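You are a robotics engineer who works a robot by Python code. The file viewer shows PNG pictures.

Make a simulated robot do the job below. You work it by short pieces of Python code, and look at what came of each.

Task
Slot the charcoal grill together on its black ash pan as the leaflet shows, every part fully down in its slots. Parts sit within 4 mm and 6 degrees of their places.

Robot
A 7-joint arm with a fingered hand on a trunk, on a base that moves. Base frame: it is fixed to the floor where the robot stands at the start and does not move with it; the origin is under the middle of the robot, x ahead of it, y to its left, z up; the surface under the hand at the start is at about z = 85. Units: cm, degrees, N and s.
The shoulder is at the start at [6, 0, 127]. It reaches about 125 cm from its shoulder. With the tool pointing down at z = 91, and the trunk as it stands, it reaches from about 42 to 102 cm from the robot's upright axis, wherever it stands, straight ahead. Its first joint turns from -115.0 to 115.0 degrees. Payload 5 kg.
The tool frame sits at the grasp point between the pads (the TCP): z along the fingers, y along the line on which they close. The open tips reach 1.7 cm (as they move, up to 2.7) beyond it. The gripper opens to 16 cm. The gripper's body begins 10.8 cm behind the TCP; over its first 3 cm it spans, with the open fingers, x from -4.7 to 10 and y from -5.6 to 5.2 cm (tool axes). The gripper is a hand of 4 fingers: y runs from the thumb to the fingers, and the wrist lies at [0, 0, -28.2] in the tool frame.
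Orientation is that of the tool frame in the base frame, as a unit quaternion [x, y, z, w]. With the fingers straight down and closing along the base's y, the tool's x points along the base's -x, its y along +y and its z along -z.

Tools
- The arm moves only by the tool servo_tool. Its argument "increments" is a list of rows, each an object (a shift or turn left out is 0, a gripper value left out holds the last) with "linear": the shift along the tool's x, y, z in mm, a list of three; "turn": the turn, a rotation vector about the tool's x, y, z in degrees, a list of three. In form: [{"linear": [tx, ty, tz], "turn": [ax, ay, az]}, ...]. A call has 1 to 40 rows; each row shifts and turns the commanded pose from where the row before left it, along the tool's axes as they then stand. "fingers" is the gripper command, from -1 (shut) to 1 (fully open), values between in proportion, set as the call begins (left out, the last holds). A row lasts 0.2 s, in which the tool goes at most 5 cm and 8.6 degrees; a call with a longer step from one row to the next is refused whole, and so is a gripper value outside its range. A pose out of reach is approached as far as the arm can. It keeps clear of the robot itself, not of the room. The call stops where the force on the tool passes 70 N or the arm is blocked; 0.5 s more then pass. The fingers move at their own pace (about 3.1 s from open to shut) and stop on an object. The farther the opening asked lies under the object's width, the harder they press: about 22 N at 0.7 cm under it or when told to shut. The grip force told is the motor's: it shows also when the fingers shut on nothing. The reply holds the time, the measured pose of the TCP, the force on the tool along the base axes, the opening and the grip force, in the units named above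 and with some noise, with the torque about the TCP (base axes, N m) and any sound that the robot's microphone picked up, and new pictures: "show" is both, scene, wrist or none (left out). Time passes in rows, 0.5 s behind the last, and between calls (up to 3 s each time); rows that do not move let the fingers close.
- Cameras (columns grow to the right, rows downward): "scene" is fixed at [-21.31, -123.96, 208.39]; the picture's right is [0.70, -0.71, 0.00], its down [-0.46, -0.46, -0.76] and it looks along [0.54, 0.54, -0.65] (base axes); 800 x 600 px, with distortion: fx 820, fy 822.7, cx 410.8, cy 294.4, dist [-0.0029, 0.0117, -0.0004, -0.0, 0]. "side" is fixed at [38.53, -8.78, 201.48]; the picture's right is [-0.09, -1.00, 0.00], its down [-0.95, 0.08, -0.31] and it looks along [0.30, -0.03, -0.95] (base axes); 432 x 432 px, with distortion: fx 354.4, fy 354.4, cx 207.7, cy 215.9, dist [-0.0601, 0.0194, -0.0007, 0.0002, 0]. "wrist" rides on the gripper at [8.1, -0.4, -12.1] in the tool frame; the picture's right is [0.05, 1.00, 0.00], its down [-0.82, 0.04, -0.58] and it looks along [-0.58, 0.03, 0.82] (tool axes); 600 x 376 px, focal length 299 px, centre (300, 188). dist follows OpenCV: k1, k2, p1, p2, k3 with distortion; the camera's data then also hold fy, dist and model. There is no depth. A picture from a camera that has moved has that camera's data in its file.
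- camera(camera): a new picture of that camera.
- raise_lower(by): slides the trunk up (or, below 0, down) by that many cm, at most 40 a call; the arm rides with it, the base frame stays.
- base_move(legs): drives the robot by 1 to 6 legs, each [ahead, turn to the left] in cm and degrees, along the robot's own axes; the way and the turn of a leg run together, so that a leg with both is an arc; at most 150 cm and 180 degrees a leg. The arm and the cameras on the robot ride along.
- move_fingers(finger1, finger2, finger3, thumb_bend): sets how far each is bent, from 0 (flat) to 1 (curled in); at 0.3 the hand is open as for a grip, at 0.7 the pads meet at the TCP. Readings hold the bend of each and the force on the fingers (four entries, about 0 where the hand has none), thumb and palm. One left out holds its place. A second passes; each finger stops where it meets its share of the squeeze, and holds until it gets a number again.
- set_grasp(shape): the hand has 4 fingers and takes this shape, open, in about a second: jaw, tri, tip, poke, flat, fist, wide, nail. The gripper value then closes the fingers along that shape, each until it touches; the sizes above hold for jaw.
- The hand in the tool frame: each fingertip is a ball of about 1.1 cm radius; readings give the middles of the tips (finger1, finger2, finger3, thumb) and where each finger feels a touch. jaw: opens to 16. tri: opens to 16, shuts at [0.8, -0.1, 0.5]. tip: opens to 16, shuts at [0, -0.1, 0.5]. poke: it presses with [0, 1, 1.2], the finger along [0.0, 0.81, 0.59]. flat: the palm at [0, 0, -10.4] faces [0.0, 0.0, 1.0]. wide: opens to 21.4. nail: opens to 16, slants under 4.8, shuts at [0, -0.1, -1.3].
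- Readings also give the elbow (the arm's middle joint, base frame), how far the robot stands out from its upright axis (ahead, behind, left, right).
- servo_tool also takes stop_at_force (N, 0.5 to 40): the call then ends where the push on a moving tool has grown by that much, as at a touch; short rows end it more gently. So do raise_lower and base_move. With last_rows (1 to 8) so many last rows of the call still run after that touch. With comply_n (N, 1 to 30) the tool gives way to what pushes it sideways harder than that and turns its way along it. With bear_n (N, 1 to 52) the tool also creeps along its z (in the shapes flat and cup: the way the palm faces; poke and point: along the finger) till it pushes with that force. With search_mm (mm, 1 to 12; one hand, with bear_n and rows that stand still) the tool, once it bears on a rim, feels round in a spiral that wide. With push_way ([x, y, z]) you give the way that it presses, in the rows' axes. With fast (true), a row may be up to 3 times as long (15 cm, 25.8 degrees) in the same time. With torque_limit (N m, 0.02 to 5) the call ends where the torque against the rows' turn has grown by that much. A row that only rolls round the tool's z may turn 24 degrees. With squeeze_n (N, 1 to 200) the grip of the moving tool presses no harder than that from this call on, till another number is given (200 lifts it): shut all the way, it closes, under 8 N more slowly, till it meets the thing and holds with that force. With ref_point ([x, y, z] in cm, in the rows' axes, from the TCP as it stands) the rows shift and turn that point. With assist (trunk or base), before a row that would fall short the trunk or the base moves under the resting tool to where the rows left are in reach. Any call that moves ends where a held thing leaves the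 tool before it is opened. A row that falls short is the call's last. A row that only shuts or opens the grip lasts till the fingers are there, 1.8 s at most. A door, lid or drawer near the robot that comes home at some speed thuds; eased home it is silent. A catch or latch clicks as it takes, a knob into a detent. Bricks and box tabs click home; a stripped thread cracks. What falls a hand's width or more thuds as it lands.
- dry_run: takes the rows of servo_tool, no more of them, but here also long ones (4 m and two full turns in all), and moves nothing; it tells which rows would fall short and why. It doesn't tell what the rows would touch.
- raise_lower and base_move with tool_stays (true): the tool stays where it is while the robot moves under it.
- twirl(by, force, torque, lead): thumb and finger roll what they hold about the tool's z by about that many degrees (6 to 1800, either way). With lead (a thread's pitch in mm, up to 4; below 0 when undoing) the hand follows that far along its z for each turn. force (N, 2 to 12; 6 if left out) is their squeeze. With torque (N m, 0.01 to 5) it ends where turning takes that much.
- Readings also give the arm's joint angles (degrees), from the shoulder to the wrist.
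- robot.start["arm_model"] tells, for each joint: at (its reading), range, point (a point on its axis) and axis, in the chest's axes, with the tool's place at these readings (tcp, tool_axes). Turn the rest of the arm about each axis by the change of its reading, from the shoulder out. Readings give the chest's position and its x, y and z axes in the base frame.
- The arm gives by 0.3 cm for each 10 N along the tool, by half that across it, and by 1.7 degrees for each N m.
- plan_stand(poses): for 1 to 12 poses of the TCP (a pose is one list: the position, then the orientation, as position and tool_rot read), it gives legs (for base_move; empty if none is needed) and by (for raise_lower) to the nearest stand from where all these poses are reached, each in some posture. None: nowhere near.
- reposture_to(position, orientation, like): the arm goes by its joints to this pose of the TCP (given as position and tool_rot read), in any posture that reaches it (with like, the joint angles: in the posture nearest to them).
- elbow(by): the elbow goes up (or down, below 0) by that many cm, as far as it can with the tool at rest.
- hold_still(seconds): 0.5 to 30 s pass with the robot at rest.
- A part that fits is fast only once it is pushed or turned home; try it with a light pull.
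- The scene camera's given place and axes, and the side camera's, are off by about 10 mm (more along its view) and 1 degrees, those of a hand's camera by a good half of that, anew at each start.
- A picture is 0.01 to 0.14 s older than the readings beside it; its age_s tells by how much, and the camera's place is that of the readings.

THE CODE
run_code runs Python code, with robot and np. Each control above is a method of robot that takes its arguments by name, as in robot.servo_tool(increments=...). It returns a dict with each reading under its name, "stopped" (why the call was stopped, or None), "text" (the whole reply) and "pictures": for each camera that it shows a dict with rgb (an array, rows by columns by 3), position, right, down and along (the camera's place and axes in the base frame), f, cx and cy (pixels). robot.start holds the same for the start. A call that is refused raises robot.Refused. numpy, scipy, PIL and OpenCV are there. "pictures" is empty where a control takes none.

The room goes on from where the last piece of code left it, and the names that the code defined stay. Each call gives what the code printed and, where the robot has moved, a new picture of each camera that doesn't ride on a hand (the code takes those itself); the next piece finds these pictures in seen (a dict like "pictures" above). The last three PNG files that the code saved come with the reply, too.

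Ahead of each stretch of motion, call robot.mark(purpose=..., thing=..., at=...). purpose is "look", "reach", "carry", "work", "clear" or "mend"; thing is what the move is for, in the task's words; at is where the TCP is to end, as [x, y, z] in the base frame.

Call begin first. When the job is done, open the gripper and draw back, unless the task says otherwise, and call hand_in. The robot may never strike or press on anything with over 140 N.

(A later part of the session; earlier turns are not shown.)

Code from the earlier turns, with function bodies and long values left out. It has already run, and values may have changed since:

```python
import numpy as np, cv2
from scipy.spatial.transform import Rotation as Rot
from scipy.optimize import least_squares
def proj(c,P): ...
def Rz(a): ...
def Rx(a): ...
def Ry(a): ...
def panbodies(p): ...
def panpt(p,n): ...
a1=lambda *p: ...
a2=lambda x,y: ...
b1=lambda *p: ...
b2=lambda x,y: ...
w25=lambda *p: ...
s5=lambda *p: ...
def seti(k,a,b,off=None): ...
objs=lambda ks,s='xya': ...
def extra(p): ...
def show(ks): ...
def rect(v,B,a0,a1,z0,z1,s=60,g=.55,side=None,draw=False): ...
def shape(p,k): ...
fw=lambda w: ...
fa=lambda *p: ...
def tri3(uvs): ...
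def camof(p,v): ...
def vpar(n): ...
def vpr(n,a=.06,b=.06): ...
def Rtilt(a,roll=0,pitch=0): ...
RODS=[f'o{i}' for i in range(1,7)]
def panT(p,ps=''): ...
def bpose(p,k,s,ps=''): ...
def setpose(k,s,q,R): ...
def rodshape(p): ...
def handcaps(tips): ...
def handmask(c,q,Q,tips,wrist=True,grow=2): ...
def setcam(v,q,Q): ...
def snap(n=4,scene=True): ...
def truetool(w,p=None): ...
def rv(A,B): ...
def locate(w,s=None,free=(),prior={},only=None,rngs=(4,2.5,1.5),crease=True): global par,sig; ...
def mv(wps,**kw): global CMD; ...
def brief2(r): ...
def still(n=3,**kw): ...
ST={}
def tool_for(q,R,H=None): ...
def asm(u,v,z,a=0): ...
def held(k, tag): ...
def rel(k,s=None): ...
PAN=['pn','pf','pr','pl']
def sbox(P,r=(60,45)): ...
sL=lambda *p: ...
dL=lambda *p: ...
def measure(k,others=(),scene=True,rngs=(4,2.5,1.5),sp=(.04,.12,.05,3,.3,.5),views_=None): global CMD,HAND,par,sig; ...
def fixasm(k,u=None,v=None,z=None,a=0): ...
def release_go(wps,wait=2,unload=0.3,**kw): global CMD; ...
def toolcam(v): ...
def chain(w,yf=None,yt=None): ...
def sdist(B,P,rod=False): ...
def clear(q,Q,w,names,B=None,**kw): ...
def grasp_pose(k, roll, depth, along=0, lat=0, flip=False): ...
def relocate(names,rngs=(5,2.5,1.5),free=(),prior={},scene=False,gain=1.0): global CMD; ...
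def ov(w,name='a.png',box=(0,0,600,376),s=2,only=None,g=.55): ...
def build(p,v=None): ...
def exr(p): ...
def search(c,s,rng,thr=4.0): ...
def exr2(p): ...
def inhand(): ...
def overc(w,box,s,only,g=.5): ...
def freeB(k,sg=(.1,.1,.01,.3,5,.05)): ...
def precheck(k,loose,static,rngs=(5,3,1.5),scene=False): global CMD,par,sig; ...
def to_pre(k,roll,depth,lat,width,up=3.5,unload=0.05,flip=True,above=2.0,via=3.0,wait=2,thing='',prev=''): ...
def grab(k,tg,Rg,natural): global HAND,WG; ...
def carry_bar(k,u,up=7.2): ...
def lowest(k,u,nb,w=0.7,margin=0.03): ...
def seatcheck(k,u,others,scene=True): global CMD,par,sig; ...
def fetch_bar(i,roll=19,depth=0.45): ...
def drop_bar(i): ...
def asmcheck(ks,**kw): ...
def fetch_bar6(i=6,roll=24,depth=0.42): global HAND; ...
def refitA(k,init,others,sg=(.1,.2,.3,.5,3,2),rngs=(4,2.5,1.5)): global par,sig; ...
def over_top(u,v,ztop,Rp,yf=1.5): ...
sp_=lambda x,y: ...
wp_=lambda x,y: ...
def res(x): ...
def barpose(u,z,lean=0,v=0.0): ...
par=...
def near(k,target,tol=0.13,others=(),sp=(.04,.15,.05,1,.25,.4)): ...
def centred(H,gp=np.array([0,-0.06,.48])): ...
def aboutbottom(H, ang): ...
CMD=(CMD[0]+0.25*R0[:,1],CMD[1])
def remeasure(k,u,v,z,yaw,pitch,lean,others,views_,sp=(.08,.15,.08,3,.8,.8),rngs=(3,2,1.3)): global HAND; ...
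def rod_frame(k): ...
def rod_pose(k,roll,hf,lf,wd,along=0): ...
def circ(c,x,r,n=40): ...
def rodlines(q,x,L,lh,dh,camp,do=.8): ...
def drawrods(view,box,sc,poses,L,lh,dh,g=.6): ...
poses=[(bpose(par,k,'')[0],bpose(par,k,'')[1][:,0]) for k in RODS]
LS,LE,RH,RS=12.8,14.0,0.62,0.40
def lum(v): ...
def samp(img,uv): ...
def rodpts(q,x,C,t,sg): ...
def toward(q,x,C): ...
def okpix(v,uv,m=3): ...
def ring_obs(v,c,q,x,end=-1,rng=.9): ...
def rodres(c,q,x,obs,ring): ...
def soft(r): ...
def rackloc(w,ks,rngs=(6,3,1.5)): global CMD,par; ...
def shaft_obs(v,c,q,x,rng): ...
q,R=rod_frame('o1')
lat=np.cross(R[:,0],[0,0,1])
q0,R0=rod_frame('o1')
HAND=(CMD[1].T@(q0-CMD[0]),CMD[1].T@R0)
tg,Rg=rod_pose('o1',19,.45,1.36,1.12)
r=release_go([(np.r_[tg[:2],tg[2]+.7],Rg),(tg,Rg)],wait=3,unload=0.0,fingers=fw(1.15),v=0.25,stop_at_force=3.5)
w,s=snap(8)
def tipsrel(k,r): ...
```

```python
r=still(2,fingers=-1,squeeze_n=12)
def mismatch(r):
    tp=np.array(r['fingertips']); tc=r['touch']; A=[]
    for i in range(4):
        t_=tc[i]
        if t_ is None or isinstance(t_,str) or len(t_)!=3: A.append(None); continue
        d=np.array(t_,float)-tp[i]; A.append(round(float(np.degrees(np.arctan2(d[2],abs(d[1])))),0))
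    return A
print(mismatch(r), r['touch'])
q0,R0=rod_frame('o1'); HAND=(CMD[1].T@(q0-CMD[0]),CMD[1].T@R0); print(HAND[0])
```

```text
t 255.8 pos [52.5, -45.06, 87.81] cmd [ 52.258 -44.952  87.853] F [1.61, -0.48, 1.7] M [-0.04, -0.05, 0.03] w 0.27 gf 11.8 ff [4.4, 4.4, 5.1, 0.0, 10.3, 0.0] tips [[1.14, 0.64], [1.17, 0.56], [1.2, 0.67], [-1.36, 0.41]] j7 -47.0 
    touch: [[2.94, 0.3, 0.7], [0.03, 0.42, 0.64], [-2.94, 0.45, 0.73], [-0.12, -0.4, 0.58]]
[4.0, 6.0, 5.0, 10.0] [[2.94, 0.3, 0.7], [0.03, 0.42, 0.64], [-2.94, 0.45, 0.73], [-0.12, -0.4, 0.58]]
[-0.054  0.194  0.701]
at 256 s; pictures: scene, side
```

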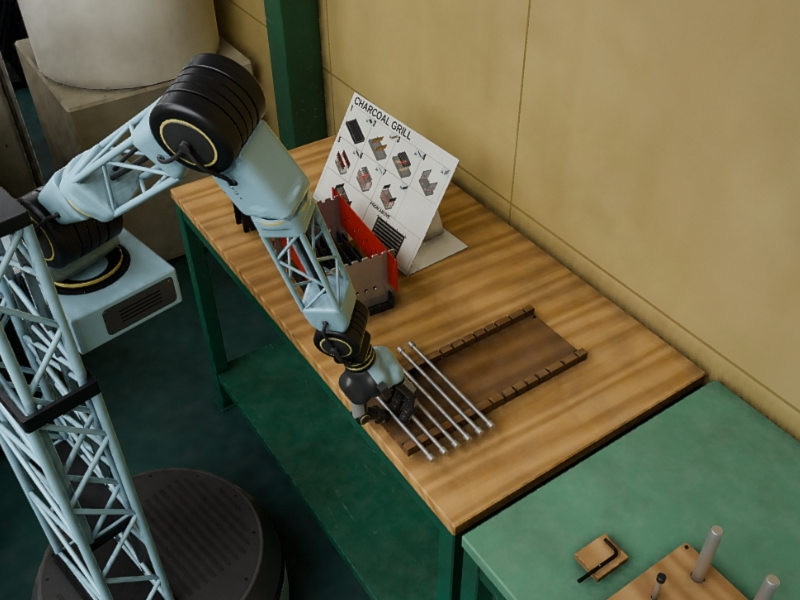

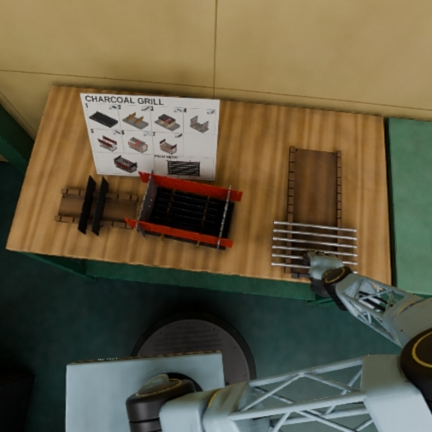

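```python
robot.mark(purpose='carry',thing='first grate rod',at=[float(x) for x in asm(5.93,0,15)[0]])
p0,R0_=CMD; lat=np.cross(R0[:,0],[0,0,1])
r=mv([(p0+0.15*lat+[0,0,.3],R0_),(p0+0.15*lat+[0,0,2.0],R0_)],v=0.5,blend=.2,stop_at_force=7)
print(mismatch(r) if 'touch' in r else None)
w,s=snap(8)
HAND=(np.array([HAND[0][0],-0.05,0.68]),HAND[1])
pz=[(CMD[0]+CMD[1]@HAND[0],(CMD[1]@HAND[1])[:,0])]
drawrods(w,(200,0,600,376),3,pz,28.0,1.2,1.24).save('/tmp/b.png')
drawrods(s,(330,330,500,480),6,pz,28.0,1.2,1.24).save('/tmp/c.png')
```

```text
t 257.3 pos [52.51, -45.07, 89.73] cmd [ 52.405 -44.98   89.853] F [0.0, 0.6, -1.3] M [-0.03, -0.02, -0.02] w 0.3 gf 12.0 ff [4.0, 3.3, 4.0, 0.0, 11.9, 0.1] tips [[1.17, 0.62], [1.17, 0.56], [1.2, 0.67], [-1.36, 0.41]] j7 -46.5 
    touch: [[3.01, 0.33, 0.73], [0.05, 0.31, 0.58], [-3.01, 0.43, 0.74], [-0.01, -0.43, 0.59]]
[7.0, 1.0, 5.0, 11.0]
at 257 s; pictures: scene, side, b.png, c.png
```

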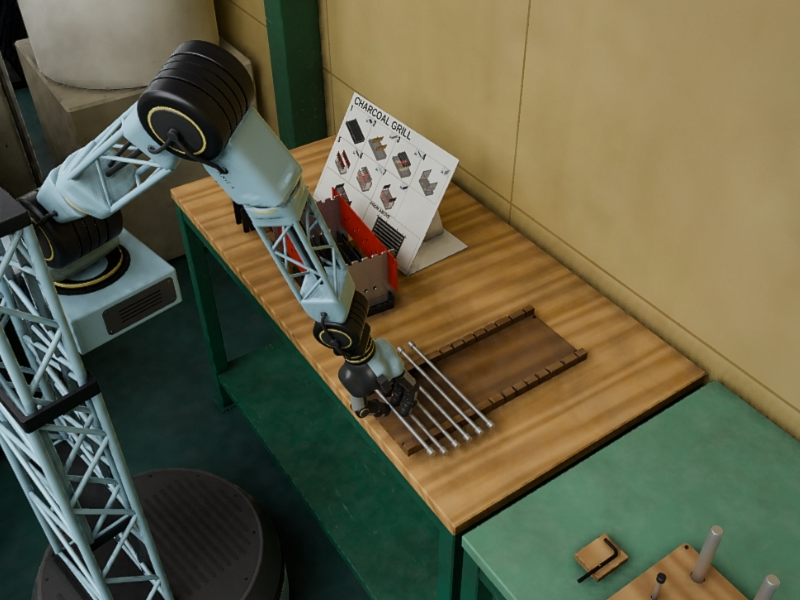

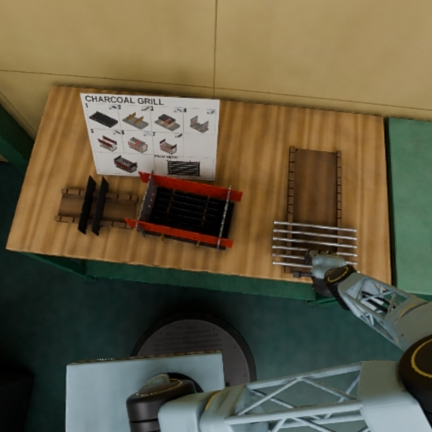

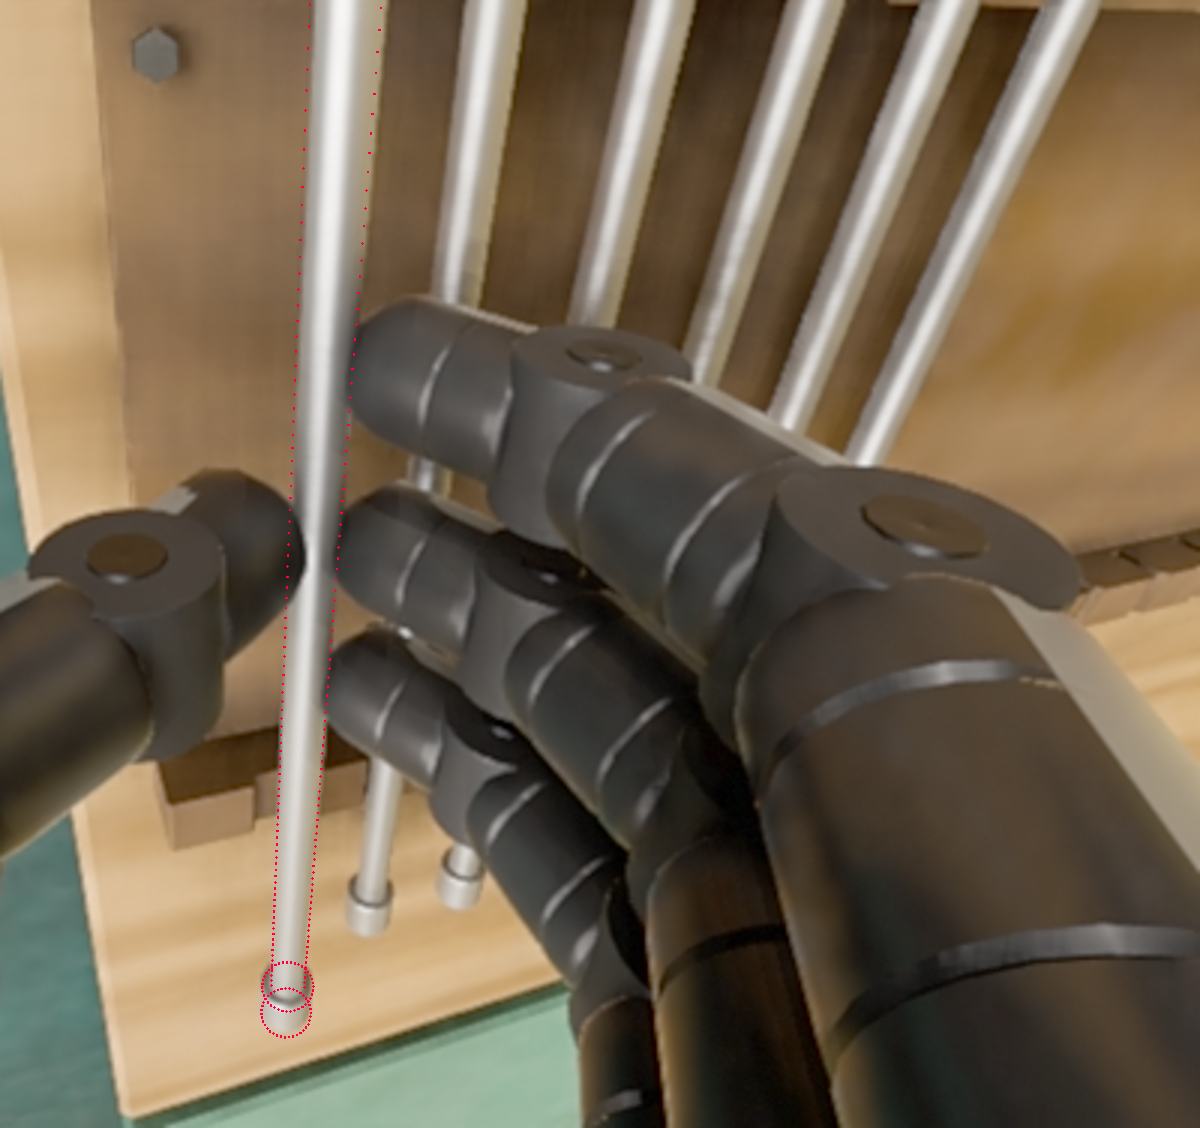

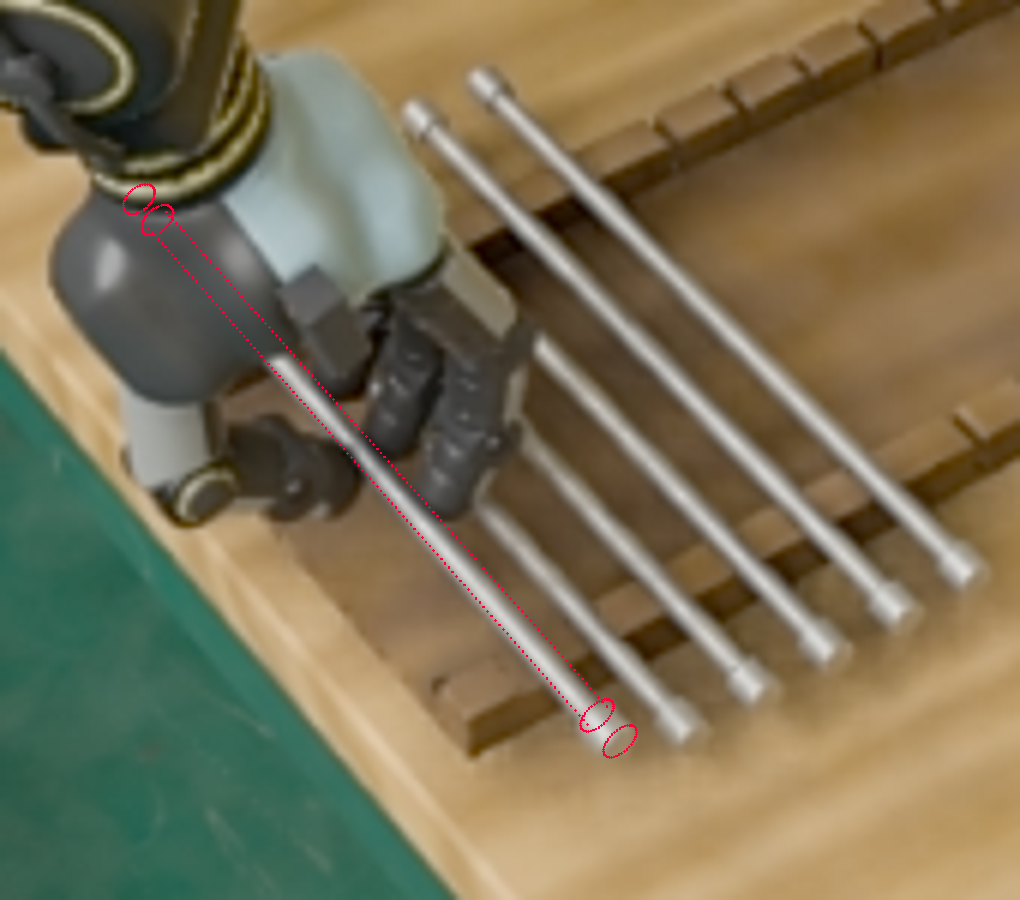

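```python
def cap_obs(v,c,q,x,rng=.7,off=0.):
    C=np.array(c['position']); m=toward(q,x,C); L=lum(v); ts=np.arange(-rng,rng+.001,.02); n=np.cross(x,m); pr=0
    for a in np.radians([-20,0,20]):
        uv=proj(c,q+np.outer(-(LE+ts),x)+RH*(m*np.cos(a)+n*np.sin(a))); pr=pr+samp(L,uv)/3
    k=7; g=np.r_[np.zeros(k),pr[:-2*k]-pr[2*k:],np.zeros(k)]; j=g.argmax()
    if g[j]<.02: return None
    ww_=np.clip(g-g[j]*.5,0,None)*(np.abs(ts-ts[j])<.35); t0=(ww_@ts)/ww_.sum()-off
    uv=proj(c,(q-(LE+t0)*x+RH*m)[None])[0]; T=proj(c,(q-(LE+t0+.1)*x+RH*m)[None])[0]-uv
    return uv,T/np.linalg.norm(T),t0
w,s=snap(16); c=camof(par,s)
for k in RODS[1:]:
    q,R=rod_frame(k); x=R[:,0]; o=shaft_obs(s,c,q,x,2); rr=rodres(c,q,x,o,None)*.6
    rg=ring_obs(s,c,q,x,end=1)
    print(k,len(o),round(rr.mean(),2),round(rr.std(),2),'cap',round(cap_obs(s,c,q,x)[2],3),'+ring',None if rg is None else round(rg[2],3))
def rodtool(u,v,z,roll,pitch=0):
    # tool pose that puts the held rod's centre at (u,v,z) of the pan frame, along v, with the hand rolled
    q,Q=asm(u,v,z,90); x=Q[:,0]*np.cos(np.radians(pitch))+Q[:,2]*np.sin(np.radians(pitch)); lat=-Q[:,1]; up=np.cross(lat,x); a=np.radians(roll)
    y=lat*np.cos(a)+up*np.sin(a); T=np.c_[x,y,np.cross(x,y)]
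    xh=HAND[1][:,0]; ax=np.cross(xh,[1.,0,0]); D=Rot.from_rotvec(ax/max(np.linalg.norm(ax),1e-9)*np.arcsin(np.linalg.norm(ax))).as_matrix()
    Rt=T@D; return q-Rt@HAND[0],Rt
ZS=14.2
UO=[(2.5-i)*2.37 for i in range(6)]
for u,ro in zip(UO,[38,35,35,32,26,0]):
    pt,Rt=rodtool(u,0,ZS+1.6,ro); p0,R0_=CMD; pm,Rm=rodtool(u*.5-4,-30,18,(ro+19)/2)
    d=mv([(p0+[0,0,8],R0_),(pm,Rm),(pt+[0,0,1.5],Rt),(pt,Rt),(pt-[0,0,1.6],Rt)],v=3.5,blend=4,dry=True); print(u,ro,pt,d['text'][:150])
```

```text
o2 19 -0.05 0.15 cap 0.049 +ring None
o3 21 -0.1 0.12 cap 0.004 +ring None
o4 27 0.01 0.11 cap 0.031 +ring None
o5 40 0.01 0.11 cap 0.025 +ring None
o6 49 0.11 0.14 cap 0.006 +ring -0.216
5.925000000000001 38 [ 78.342  -6.518 101.413] every row is in reach
fingertips at the last pose, as now bent (base frame): [[80.4, -3.9, 99.8], [79.5, -6.8, 99.8], [78.7, -9.7, 99.7], [77.4, -6.2,
3.555 35 [ 76.099  -5.849 101.432] every row is in reach
fingertips at the last pose, as now bent (base frame): [[78.2, -3.3, 99.8], [77.3, -6.1, 99.8], [76.5, -9.0, 99.7], [75.2, -5.5,
1.185 35 [ 73.828  -5.171 101.432] every row is in reach
fingertips at the last pose, as now bent (base frame): [[75.9, -2.6, 99.8], [75.0, -5.4, 99.8], [74.2, -8.3, 99.7], [72.9, -4.8,
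-1.185 32 [ 71.587  -4.502 101.45 ] every row is in reach
fingertips at the last pose, as now bent (base frame): [[73.7, -1.9, 99.7], [72.8, -4.8, 99.7], [72.0, -7.7, 99.6], [70.6, -4.1,
-3.555 26 [ 69.378  -3.843 101.48 ] every row is in reach
fingertips at the last pose, as now bent (base frame): [[71.4, -1.3, 99.6], [70.6, -4.2, 99.6], [69.8, -7.0, 99.5], [68.3, -3.5,
-5.925000000000001 0 [ 67.398  -3.251 101.527] every row is in reach
fingertips at the last pose, as now bent (base frame): [[69.3, -0.6, 99.1], [68.5, -3.5, 99.1], [67.6, -6.4, 99.0], [66.0, -2.8,
at 257 s; pictures: scene, side
```

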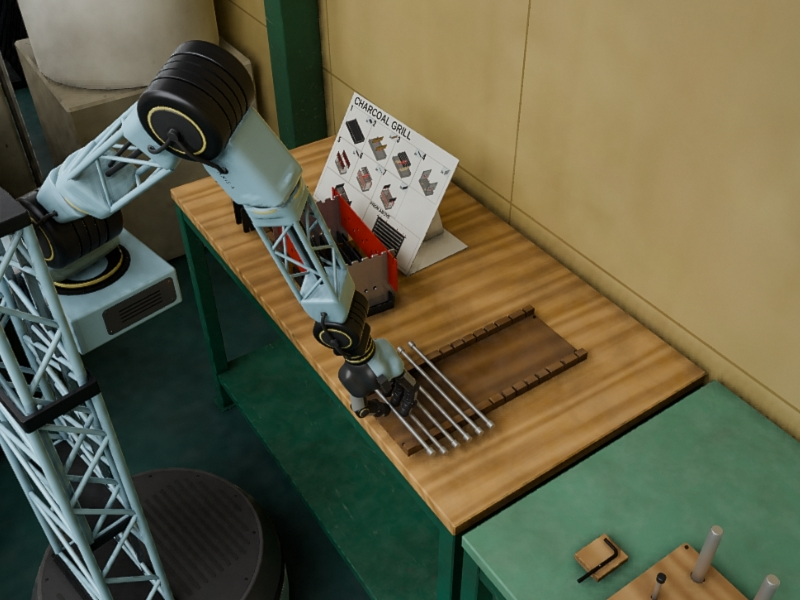

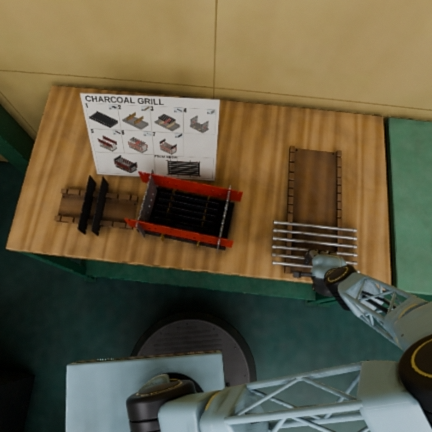

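```python
GR=['g1','g2','r1','r2']
def rodmeasure(k,sp=(.12,.1,.1,.7,.7),views_=None,rng0=5,verbose=True):
    global CMD,HAND,par
    w,s=views_ or snap(12)
    locate(w,None,[],{},PAN+GR+['y1','y2','F'],(4,2.5,1.5)); q,Q=truetool(w); CMD=(q,Q)
    b0=q+Q@HAND[0]; x0=Q@HAND[1][:,0]; lat=np.cross(x0,[0,0,1.]); lat/=np.linalg.norm(lat); up=np.cross(lat,x0)
    def P(z):
        x=x0+up*np.radians(z[3])-lat*np.radians(z[4]); return b0+z[0]*x0+z[1]*lat+z[2]*up, x/np.linalg.norm(x)
    cw,cs=camof(par,w),camof(par,s); z=np.zeros(5)
    for rng in (rng0,2.5,1.5):
        ow,rg=shaft_obs(w,cw,*P(z),rng),ring_obs(w,cw,*P(z)); os_=shaft_obs(s,cs,*P(z),min(rng,2.)); cp=cap_obs(s,cs,*P(z),off=.02)
        def f(z):
            b,x=P(z); rr=[soft(rodres(cw,b,x,ow,rg)),soft(rodres(cs,b,x,os_,None)*1.2),z/sp]
            if cp is not None: rr.append(soft(np.array([(proj(cs,(b-LE*x+RH*toward(b,x,np.array(cs['position'])))[None])[0]-cp[0])@cp[1]/.25])))
            return np.concatenate(rr)
        S=least_squares(f,z); z=S.x
    b,x=P(z); y=np.cross([0,0,1.],x); y/=np.linalg.norm(y); Rr=np.c_[x,y,np.cross(x,y)]; HAND=(Q.T@(b-q),Q.T@Rr)
    c0,Qp=asm(0,0,0); e=[Qp.T@(b+sg*12.5*x-c0) for sg in(-1,0,1)]
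    rw=rodres(cw,b,x,ow,None)*.6; rs_=rodres(cs,b,x,os_,None)*.6; rg=ring_obs(w,cw,b,x); cp=cap_obs(s,cs,b,x,off=.02)
    print(k,'ends/centre (u,v,z)',*e,'| z',z,'sig',np.sqrt(np.diag(np.linalg.inv(S.jac.T@S.jac))))
    print('  n',len(rw),len(rs_),'med|r|',np.median(np.abs(rw)).round(2),np.median(np.abs(rs_)).round(2) if len(rs_) else None,'ring',rg and round(rg[2],2),'cap',cp and round(cp[2],2),'HAND',HAND[0],HAND[1][:,0])
    return w,s,(b,x),np.array(e)
def rodpics(w,s,pz):
    c=camof(par,w); b,x=pz; uv=proj(c,(b-13*x)[None])[0].astype(int); y1=min(uv[1]+22,376)
    A=drawrods(w,(uv[0]-60,y1-55,uv[0]+60,y1),10,[pz],28.0,1.2,1.24); drawrods(w,(150,0,550,376),3,[pz],28.0,1.2,1.24).save('/tmp/b.png'); A.save('/tmp/a.png')
    drawrods(s,(265,180,415,300),8,[pz],28.0,1.2,1.24).save('/tmp/c.png')
pt,Rt=rodtool(UO[0],0,ZS+1.4,38); p0,R0_=CMD; pm,Rm=rodtool(-1,-30,18,28)
r=mv([(p0+[0,0,8],R0_),(pm,Rm),(pt+[0,0,1.8],Rt),(pt,Rt)],v=3.3,acc=1.0,blend=4)
w,s,pz,e=rodmeasure('o1'); rodpics(w,s,pz)
```

```text
t 261.8 pos [78.26, -6.62, 100.9] cmd [ 78.342  -6.518 101.213] F [-0.4, -1.3, -0.5] M [-0.01, -0.02, -0.02] w 0.27 gf 12.0 ff [3.8, 2.9, 4.0, 0.1, 11.1, 0.1] tips [[1.24, 0.73], [1.17, 0.56], [1.2, 0.67], [-1.36, 0.41]] j7 -30.9 
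    touch: [[2.97, 0.44, 0.72], [-0.08, 0.38, 0.64], [-2.98, 0.27, 0.69], [-0.03, -0.49, 0.56]]
{'w': (644, 0.25)}
tool [ 78.331  -6.426 101.053] | -cmd [-0.011  0.092 -0.16 ] [-0.108  0.29   0.134] | -read [0.071 0.194 0.153] | -cam [0.062 0.057 0.176] sig [0.015 0.007 0.007 0.024 0.03  0.023]
o1 ends/centre (u,v,z) [  5.842 -12.523  15.361] [ 5.894 -0.024 15.477] [ 5.946 12.476 15.594] | z [-0.108  0.008  0.039  0.721 -0.372] sig [0.051 0.053 0.062 0.283 0.245]
  n 38 16 med|r| 0.1 0.2 ring -0.0 cap 0.05 HAND [-0.162 -0.02   0.654] [ 1.     0.01  -0.006]
at 262 s; pictures: scene, side, b.png, a.png, c.png
```

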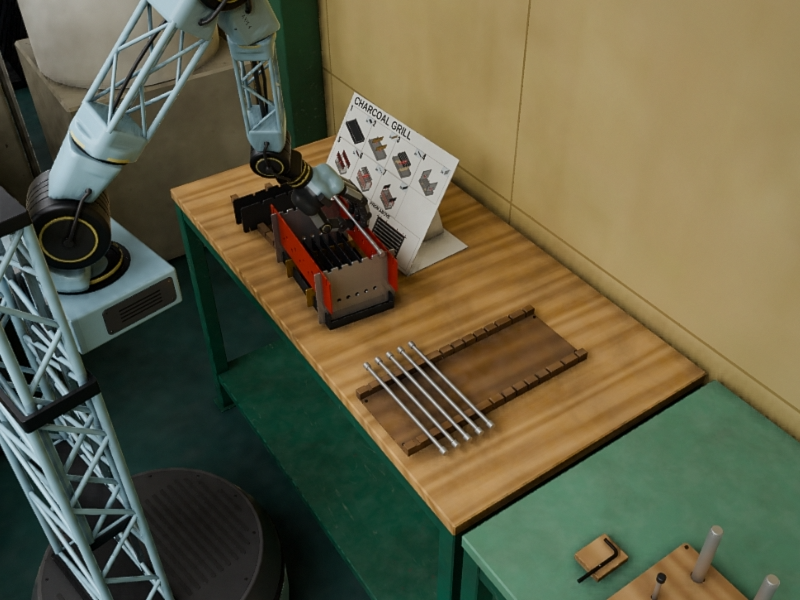

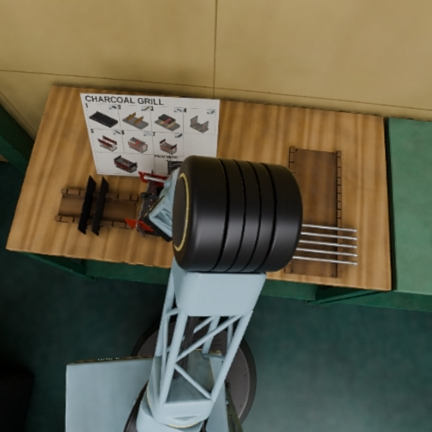

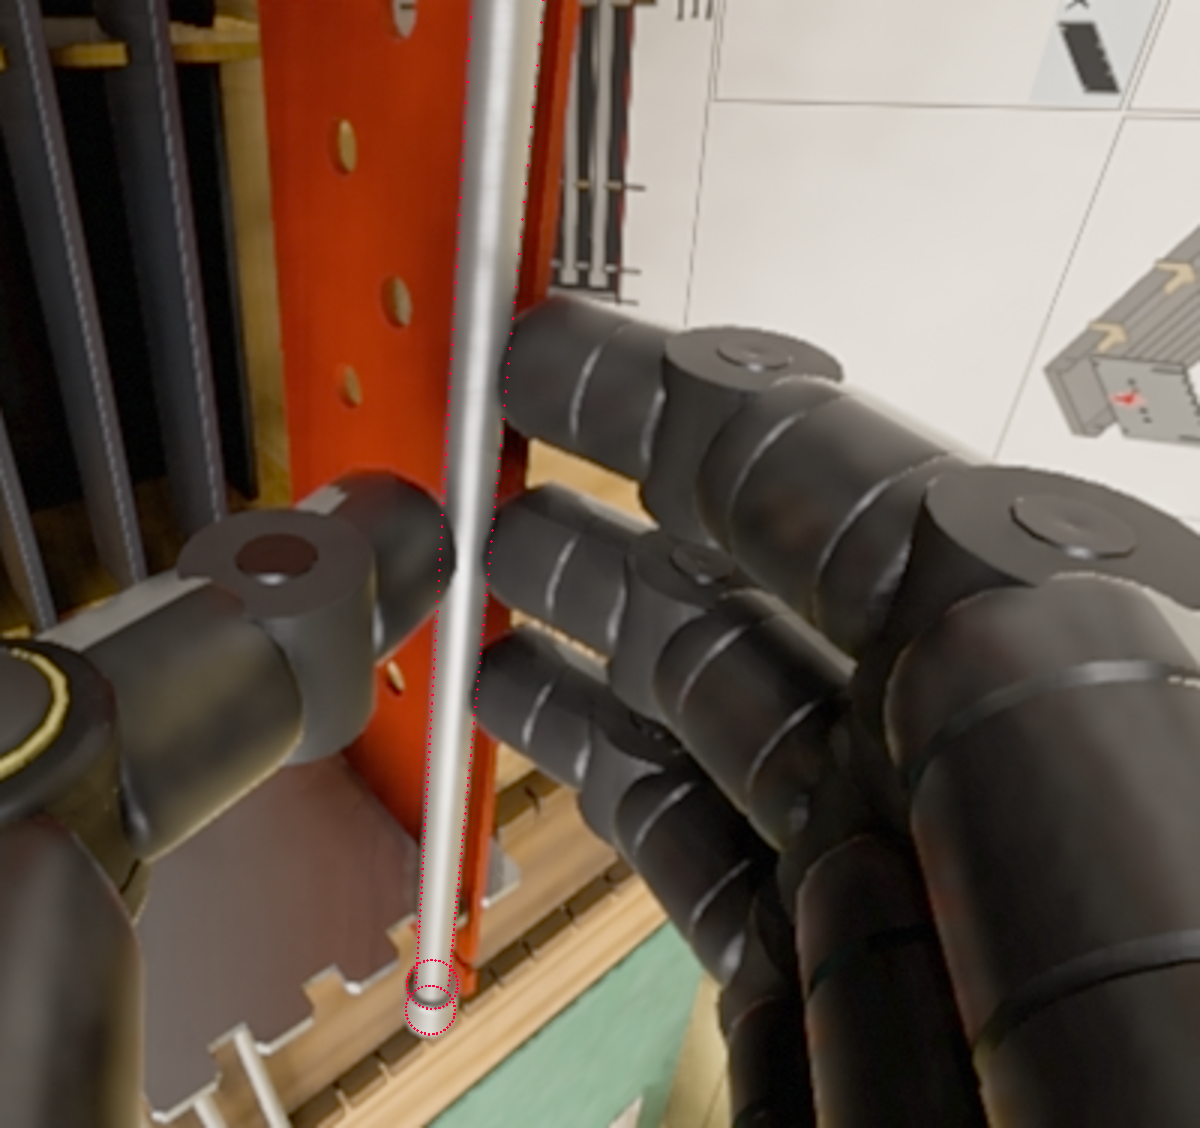

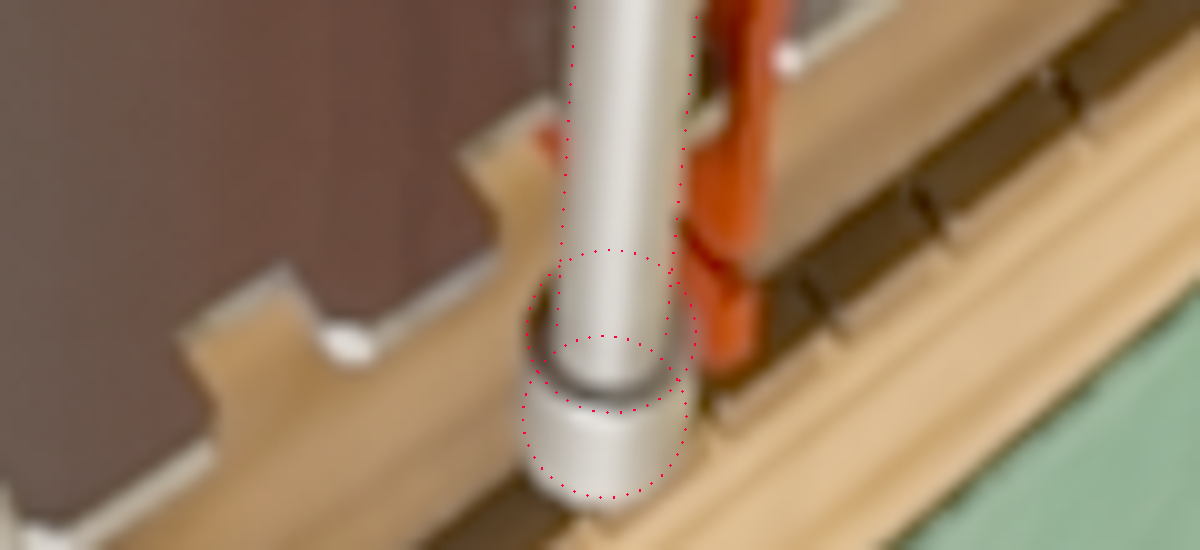

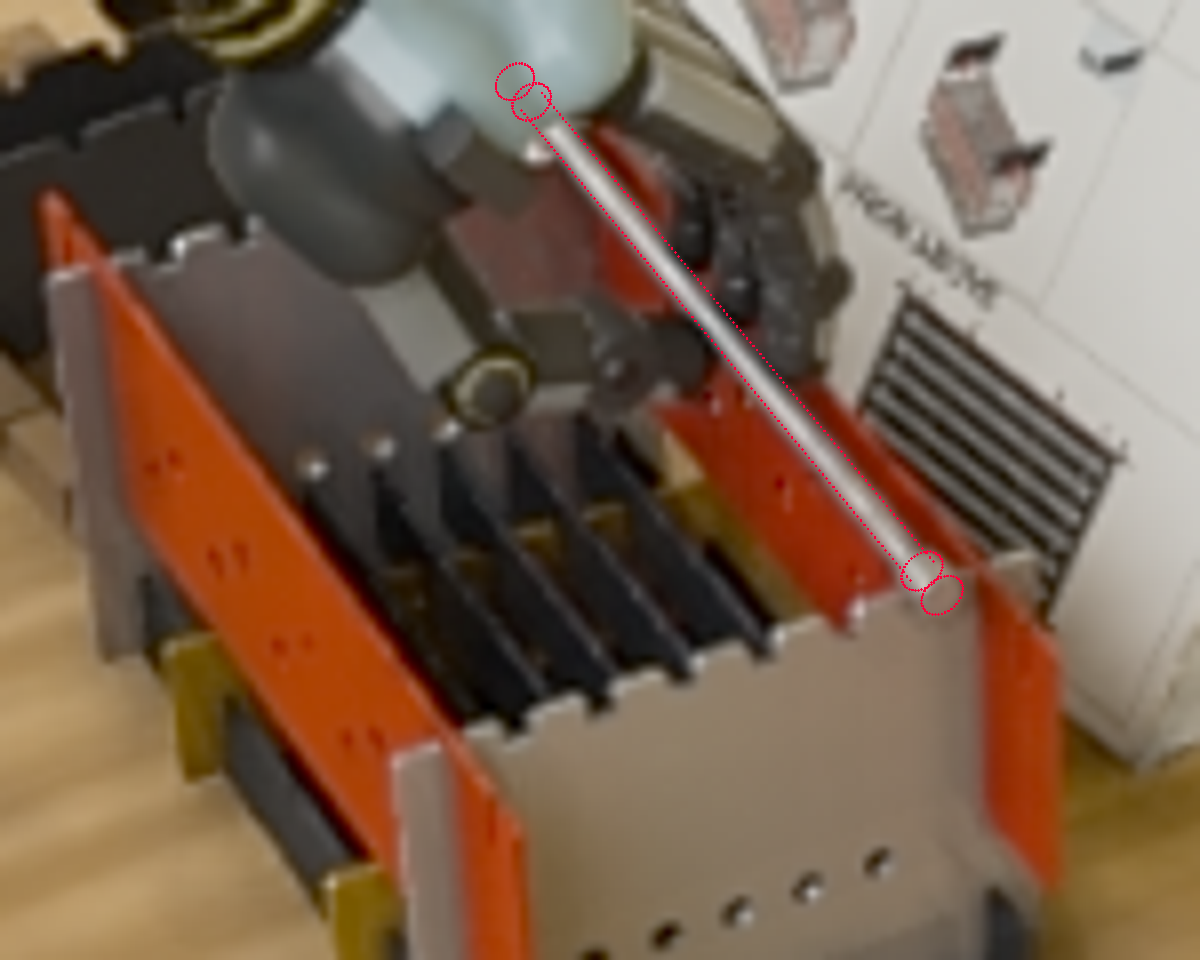

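```python
p1,R1=rodtool(UO[0],0,ZS+.9,38); p2,R2=rodtool(UO[0],0,ZS-.05,38)
r=mv([(p1,R1),(p2,R2)],v=0.2,blend=.2,stop_at_force=2.5)
print(r['touch'],r['force'],r['moment'],r['stopped'])
w,s,pz,e=rodmeasure('o1',sp=(.05,.08,.08,.5,.5),rng0=3); rodpics(w,s,pz)
```

```text
t 263.7 pos [78.3, -6.35, 99.9] cmd [78.337 -6.291 99.923] F [-0.3, 0.5, -0.4] M [0.02, -0.06, 0.02] w 0.29 gf 11.9 ff [5.9, 3.0, 5.4, 0.0, 11.1, 0.0] tips [[1.24, 0.73], [1.17, 0.56], [1.2, 0.67], [-1.36, 0.41]] j7 -30.8 STOP stopped in row 7: the force on the tool changed by as much as was asked; the commanded pose now lies on the row's line, as far along as the tool got
    touch: [[3.04, 0.71, 0.92], [0.02, 0.32, 0.65], [-3.01, 0.46, 0.92], [0.04, -0.37, 0.61]]
[[3.04, 0.71, 0.92], [0.02, 0.32, 0.65], [-3.01, 0.46, 0.92], [0.04, -0.37, 0.61]] [-0.3, 0.5, -0.4] [0.02, -0.06, 0.02] stopped in row 7: the force on the tool changed by as much as was asked; the commanded pose now lies on the row's line, as far along as the tool got
{'w': (625, 0.21)}
tool [ 78.34   -6.305 100.037] | -cmd [ 0.002 -0.014  0.113] [-0.103 -0.047  0.022] | -read [0.04  0.045 0.137] | -cam [-0.035 -0.073  0.09 ] sig [0.016 0.006 0.007 0.021 0.032 0.023]
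o1 ends/centre (u,v,z) [  5.915 -12.406  14.551] [ 5.848  0.094 14.482] [ 5.781 12.593 14.412] | z [ 0.001 -0.025  0.017 -0.115  0.029] sig [0.035 0.042 0.049 0.224 0.196]
  n 40 16 med|r| 0.1 0.2 ring -0.0 cap 0.01 HAND [-0.16  -0.029  0.626] [ 1.     0.008 -0.004]
at 264 s; pictures: scene, side, b.png, a.png, c.png
```

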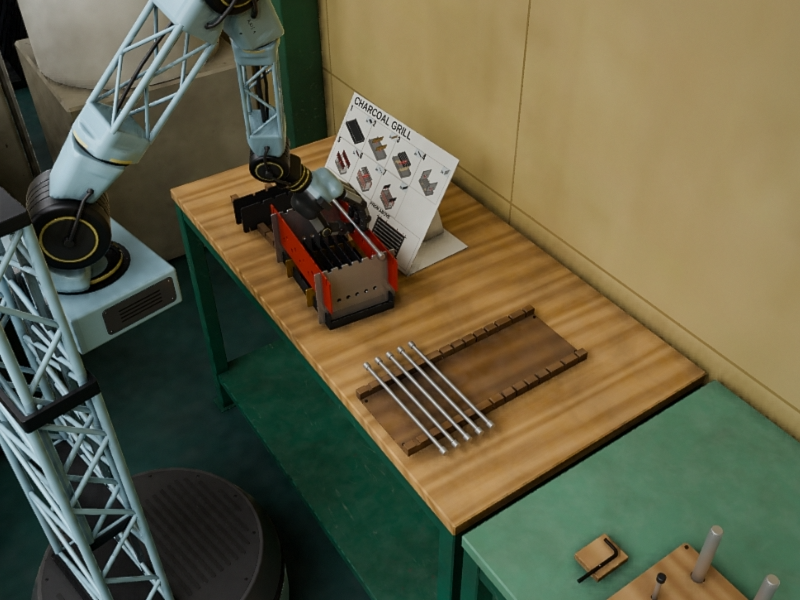

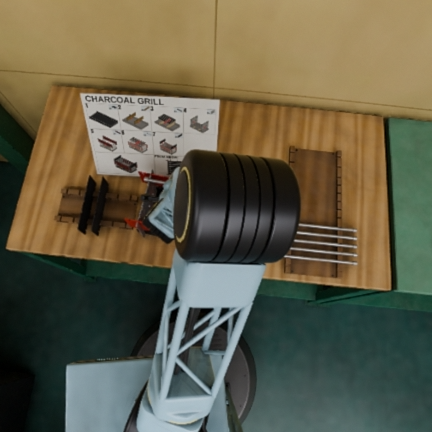

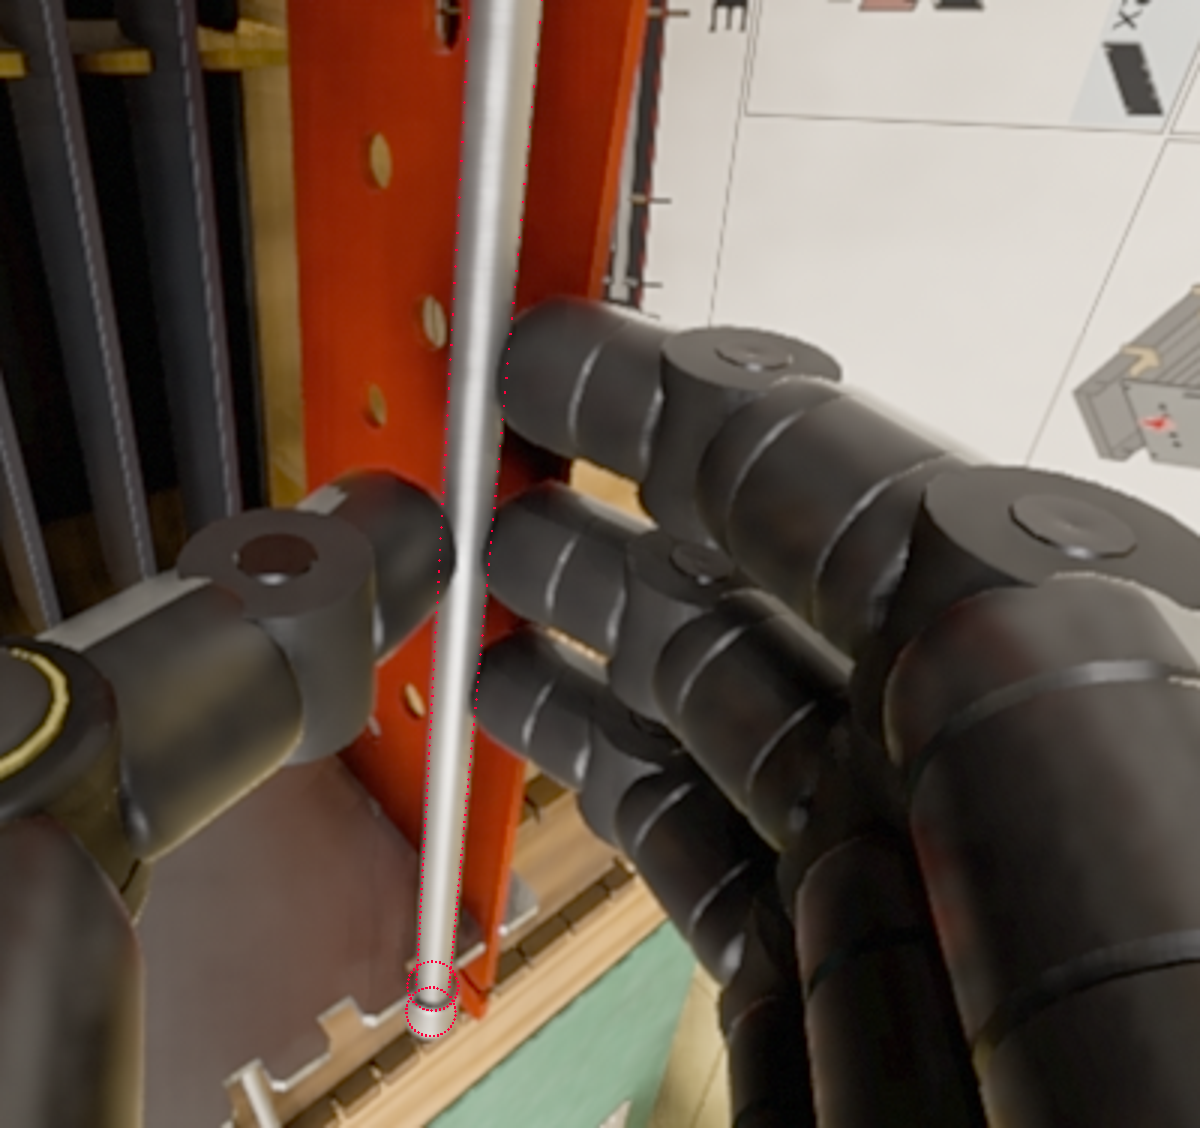

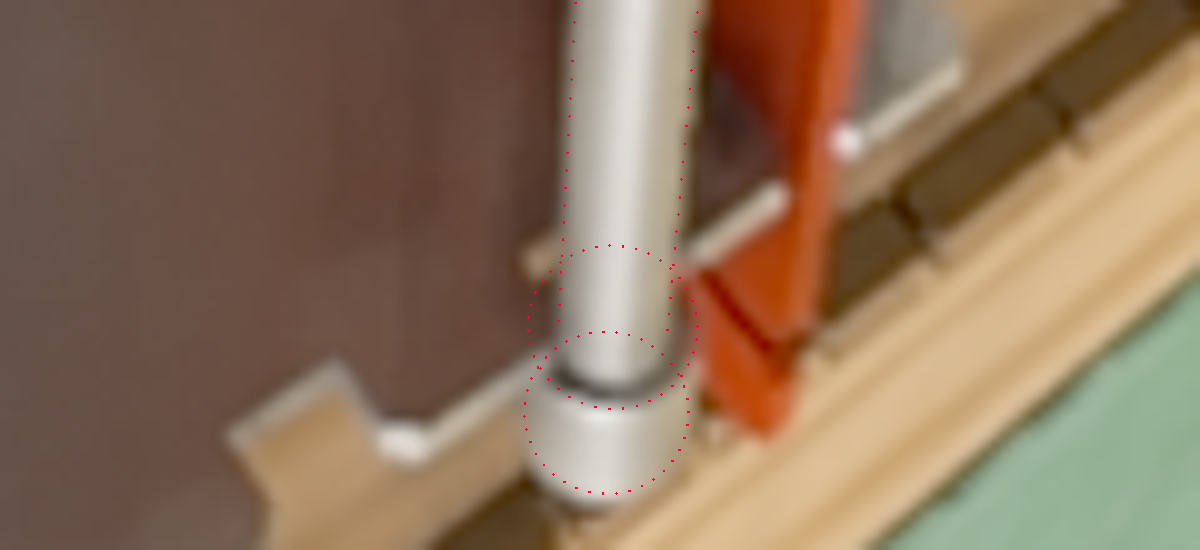

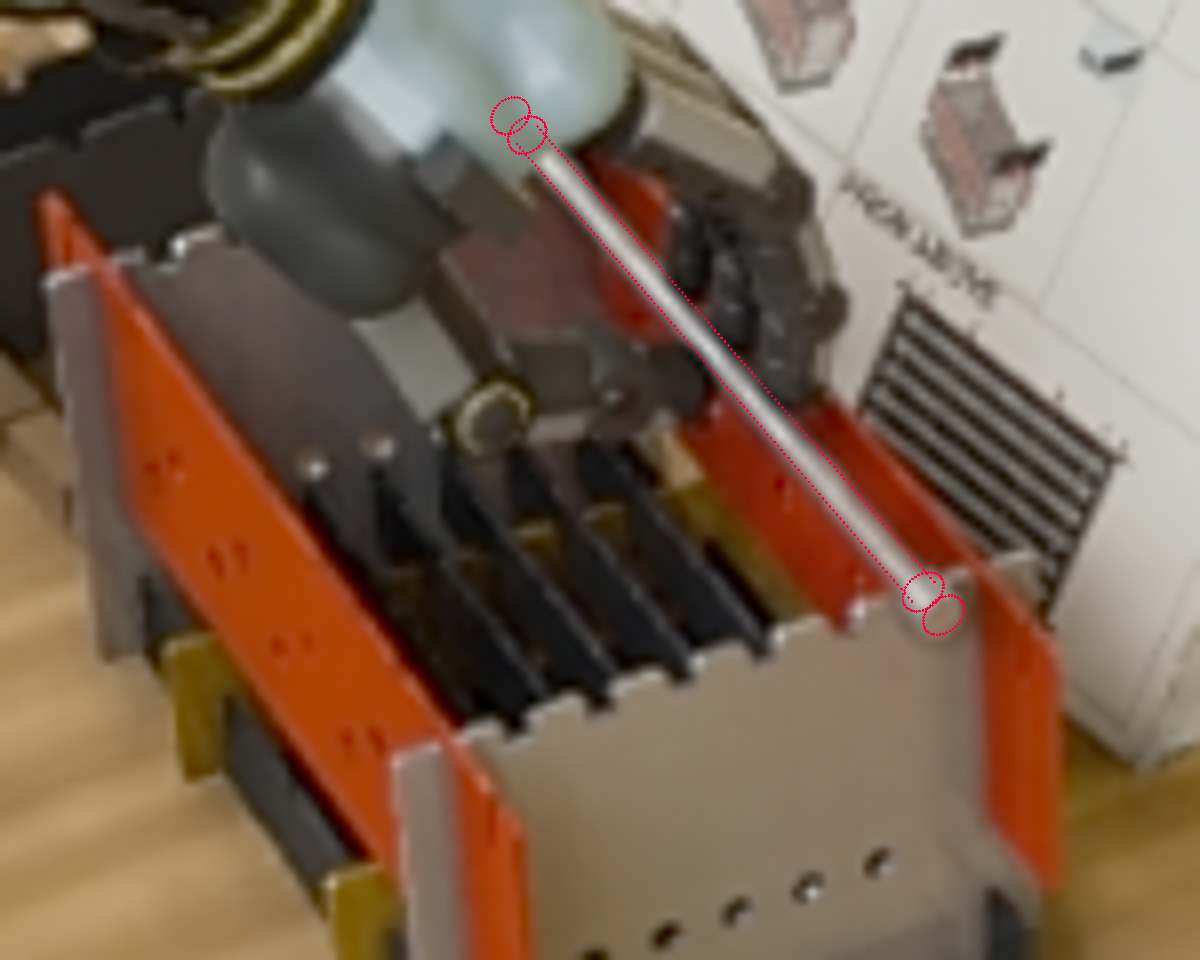

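```python
ORD=['first','second','third','fourth','fifth','sixth']
def rod_release(i,back=3.5,wd=1.15):
    k=RODS[i]; p0,R0_=CMD; p1=p0-R0_[:,2]*back
    robot.mark(purpose='clear',thing=ORD[i]+' grate rod',at=[float(x) for x in p1])
    r=release_go([(p1,R0_)],wait=3,unload=0.0,fingers=fw(wd),v=1.2)
    ST[k]='A'; setpose(k,'A',[UO[i],0,ZS],Rz(90)); return r
def rod_reach(i):
    k=RODS[i]; tg,Rg=rod_pose(k,19,.48,1.39,1.12)
    robot.mark(purpose='reach',thing=ORD[i]+' grate rod',at=[float(x) for x in tg])
    pm=np.r_[(CMD[0][:2]*0.35+tg[:2]*0.65),max(CMD[0][2]+1,104)]
    wps=[(np.r_[CMD[0][:2]*.85+tg[:2]*.15,pm[2]],CMD[1]),(pm,Rg),(tg+[0,0,6],Rg),(tg+[0,0,2.2],Rg)]
    d=mv(wps,v=3.5,blend=5,dry=True); assert 'every row' in d['text'],d['text']
    r=mv(wps,v=3.5,blend=5)
    w,s=snap(12); rackloc(w,RODS[i:]); return w,s
def rodseat(i,s):
    # height of both ends and place along v from the scene camera, the notch giving u
    c=camof(par,s); C=np.array(c['position'])
    def P(z):
        a=asm(UO[i],-12.5+z[2],ZS+z[0])[0]; b=asm(UO[i],12.5+z[2],ZS+z[1])[0]; x=(b-a)/np.linalg.norm(b-a); return (a+b)/2,x
    z=np.zeros(3)
    for rng in(2.,1.3):
        o=shaft_obs(s,c,*P(z),rng); cp=cap_obs(s,c,*P(z),off=.02)
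        def f(z):
            b,x=P(z); rr=[soft(rodres(c,b,x,o,None)*2),z/1.]
            if cp is not None: rr.append([(proj(c,(b-LE*x+RH*toward(b,x,C))[None])[0]-cp[0])@cp[1]/.25])
            return np.concatenate(rr)
        z=least_squares(f,z).x
    print(RODS[i],'above seat (-v end,+v end), v shift',z.round(2),len(o),np.median(np.abs(rodres(c,*P(z),o,None)*.6)).round(2)); return P(z)
print(rel('r1'), par['r1@A_x'] if 'r1@A_x' in par else [k for k in par if k.startswith('r1@A')])
r=rod_release(0); print(rel('o1'))
w,s=rod_reach(1)
pz=rodseat(0,s); drawrods(s,(265,180,415,300),8,[pz],28.0,1.2,1.24).save('/tmp/c.png')
drawrods(w,(150,0,550,376),3,poses[1:],28.0,1.2,1.24).save('/tmp/b.png')
```

```text
(array([7.81, 0.  , 6.1 ]), array([90.,  0.,  0.])) 7.81
t 266.2 pos [76.31, -5.62, 102.79] cmd [ 76.276  -5.669 102.791] F [-0.4, 0.0, -0.6] M [-0.02, 0.02, -0.03] w 1.11 gf 0.0 ff [0.0, 0.1, 0.0, 0.0, 0.0, 0.0] tips [[1.71, 0.73], [1.57, 0.63], [1.76, 0.76], [-1.85, 0.42]] j7 -30.3 
(array([ 5.925, -0.   , 14.2  ]), array([90.,  0.,  0.]))
t 270.0 pos [54.94, -45.51, 89.78] cmd [ 55.023 -45.537  89.961] F [-0.6, 0.5, 0.5] M [-0.05, 0.01, -0.04] w 1.11 gf 0.0 ff [0.1, 0.1, 0.1, 0.0, 0.1, 0.0] tips [[1.71, 0.73], [1.57, 0.63], [1.76, 0.76], [-1.85, 0.42]] j7 -48.7 
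{'o2': (55, 0.21, np.float64(-0.01)), 'o3': (24, 0.27, np.float64(-0.0)), 'o4': (14, 0.06, np.float64(0.02)), 'o5': (16, 0.04, None), 'o6': (21, 0.11, None)}
tool [ 54.846 -45.339  89.896] | -cmd [-0.177  0.198 -0.064] [ 0.319 -0.265 -0.148] | -read [-0.094  0.171  0.116] | -cam [-0.055  0.146  0.125] [0.027 0.082 0.04  0.11  0.107 0.058]
o1 above seat (-v end,+v end), v shift [ 0.09 -0.07 -0.14] 4 0.08
at 270 s; pictures: scene, side, c.png, b.png
```

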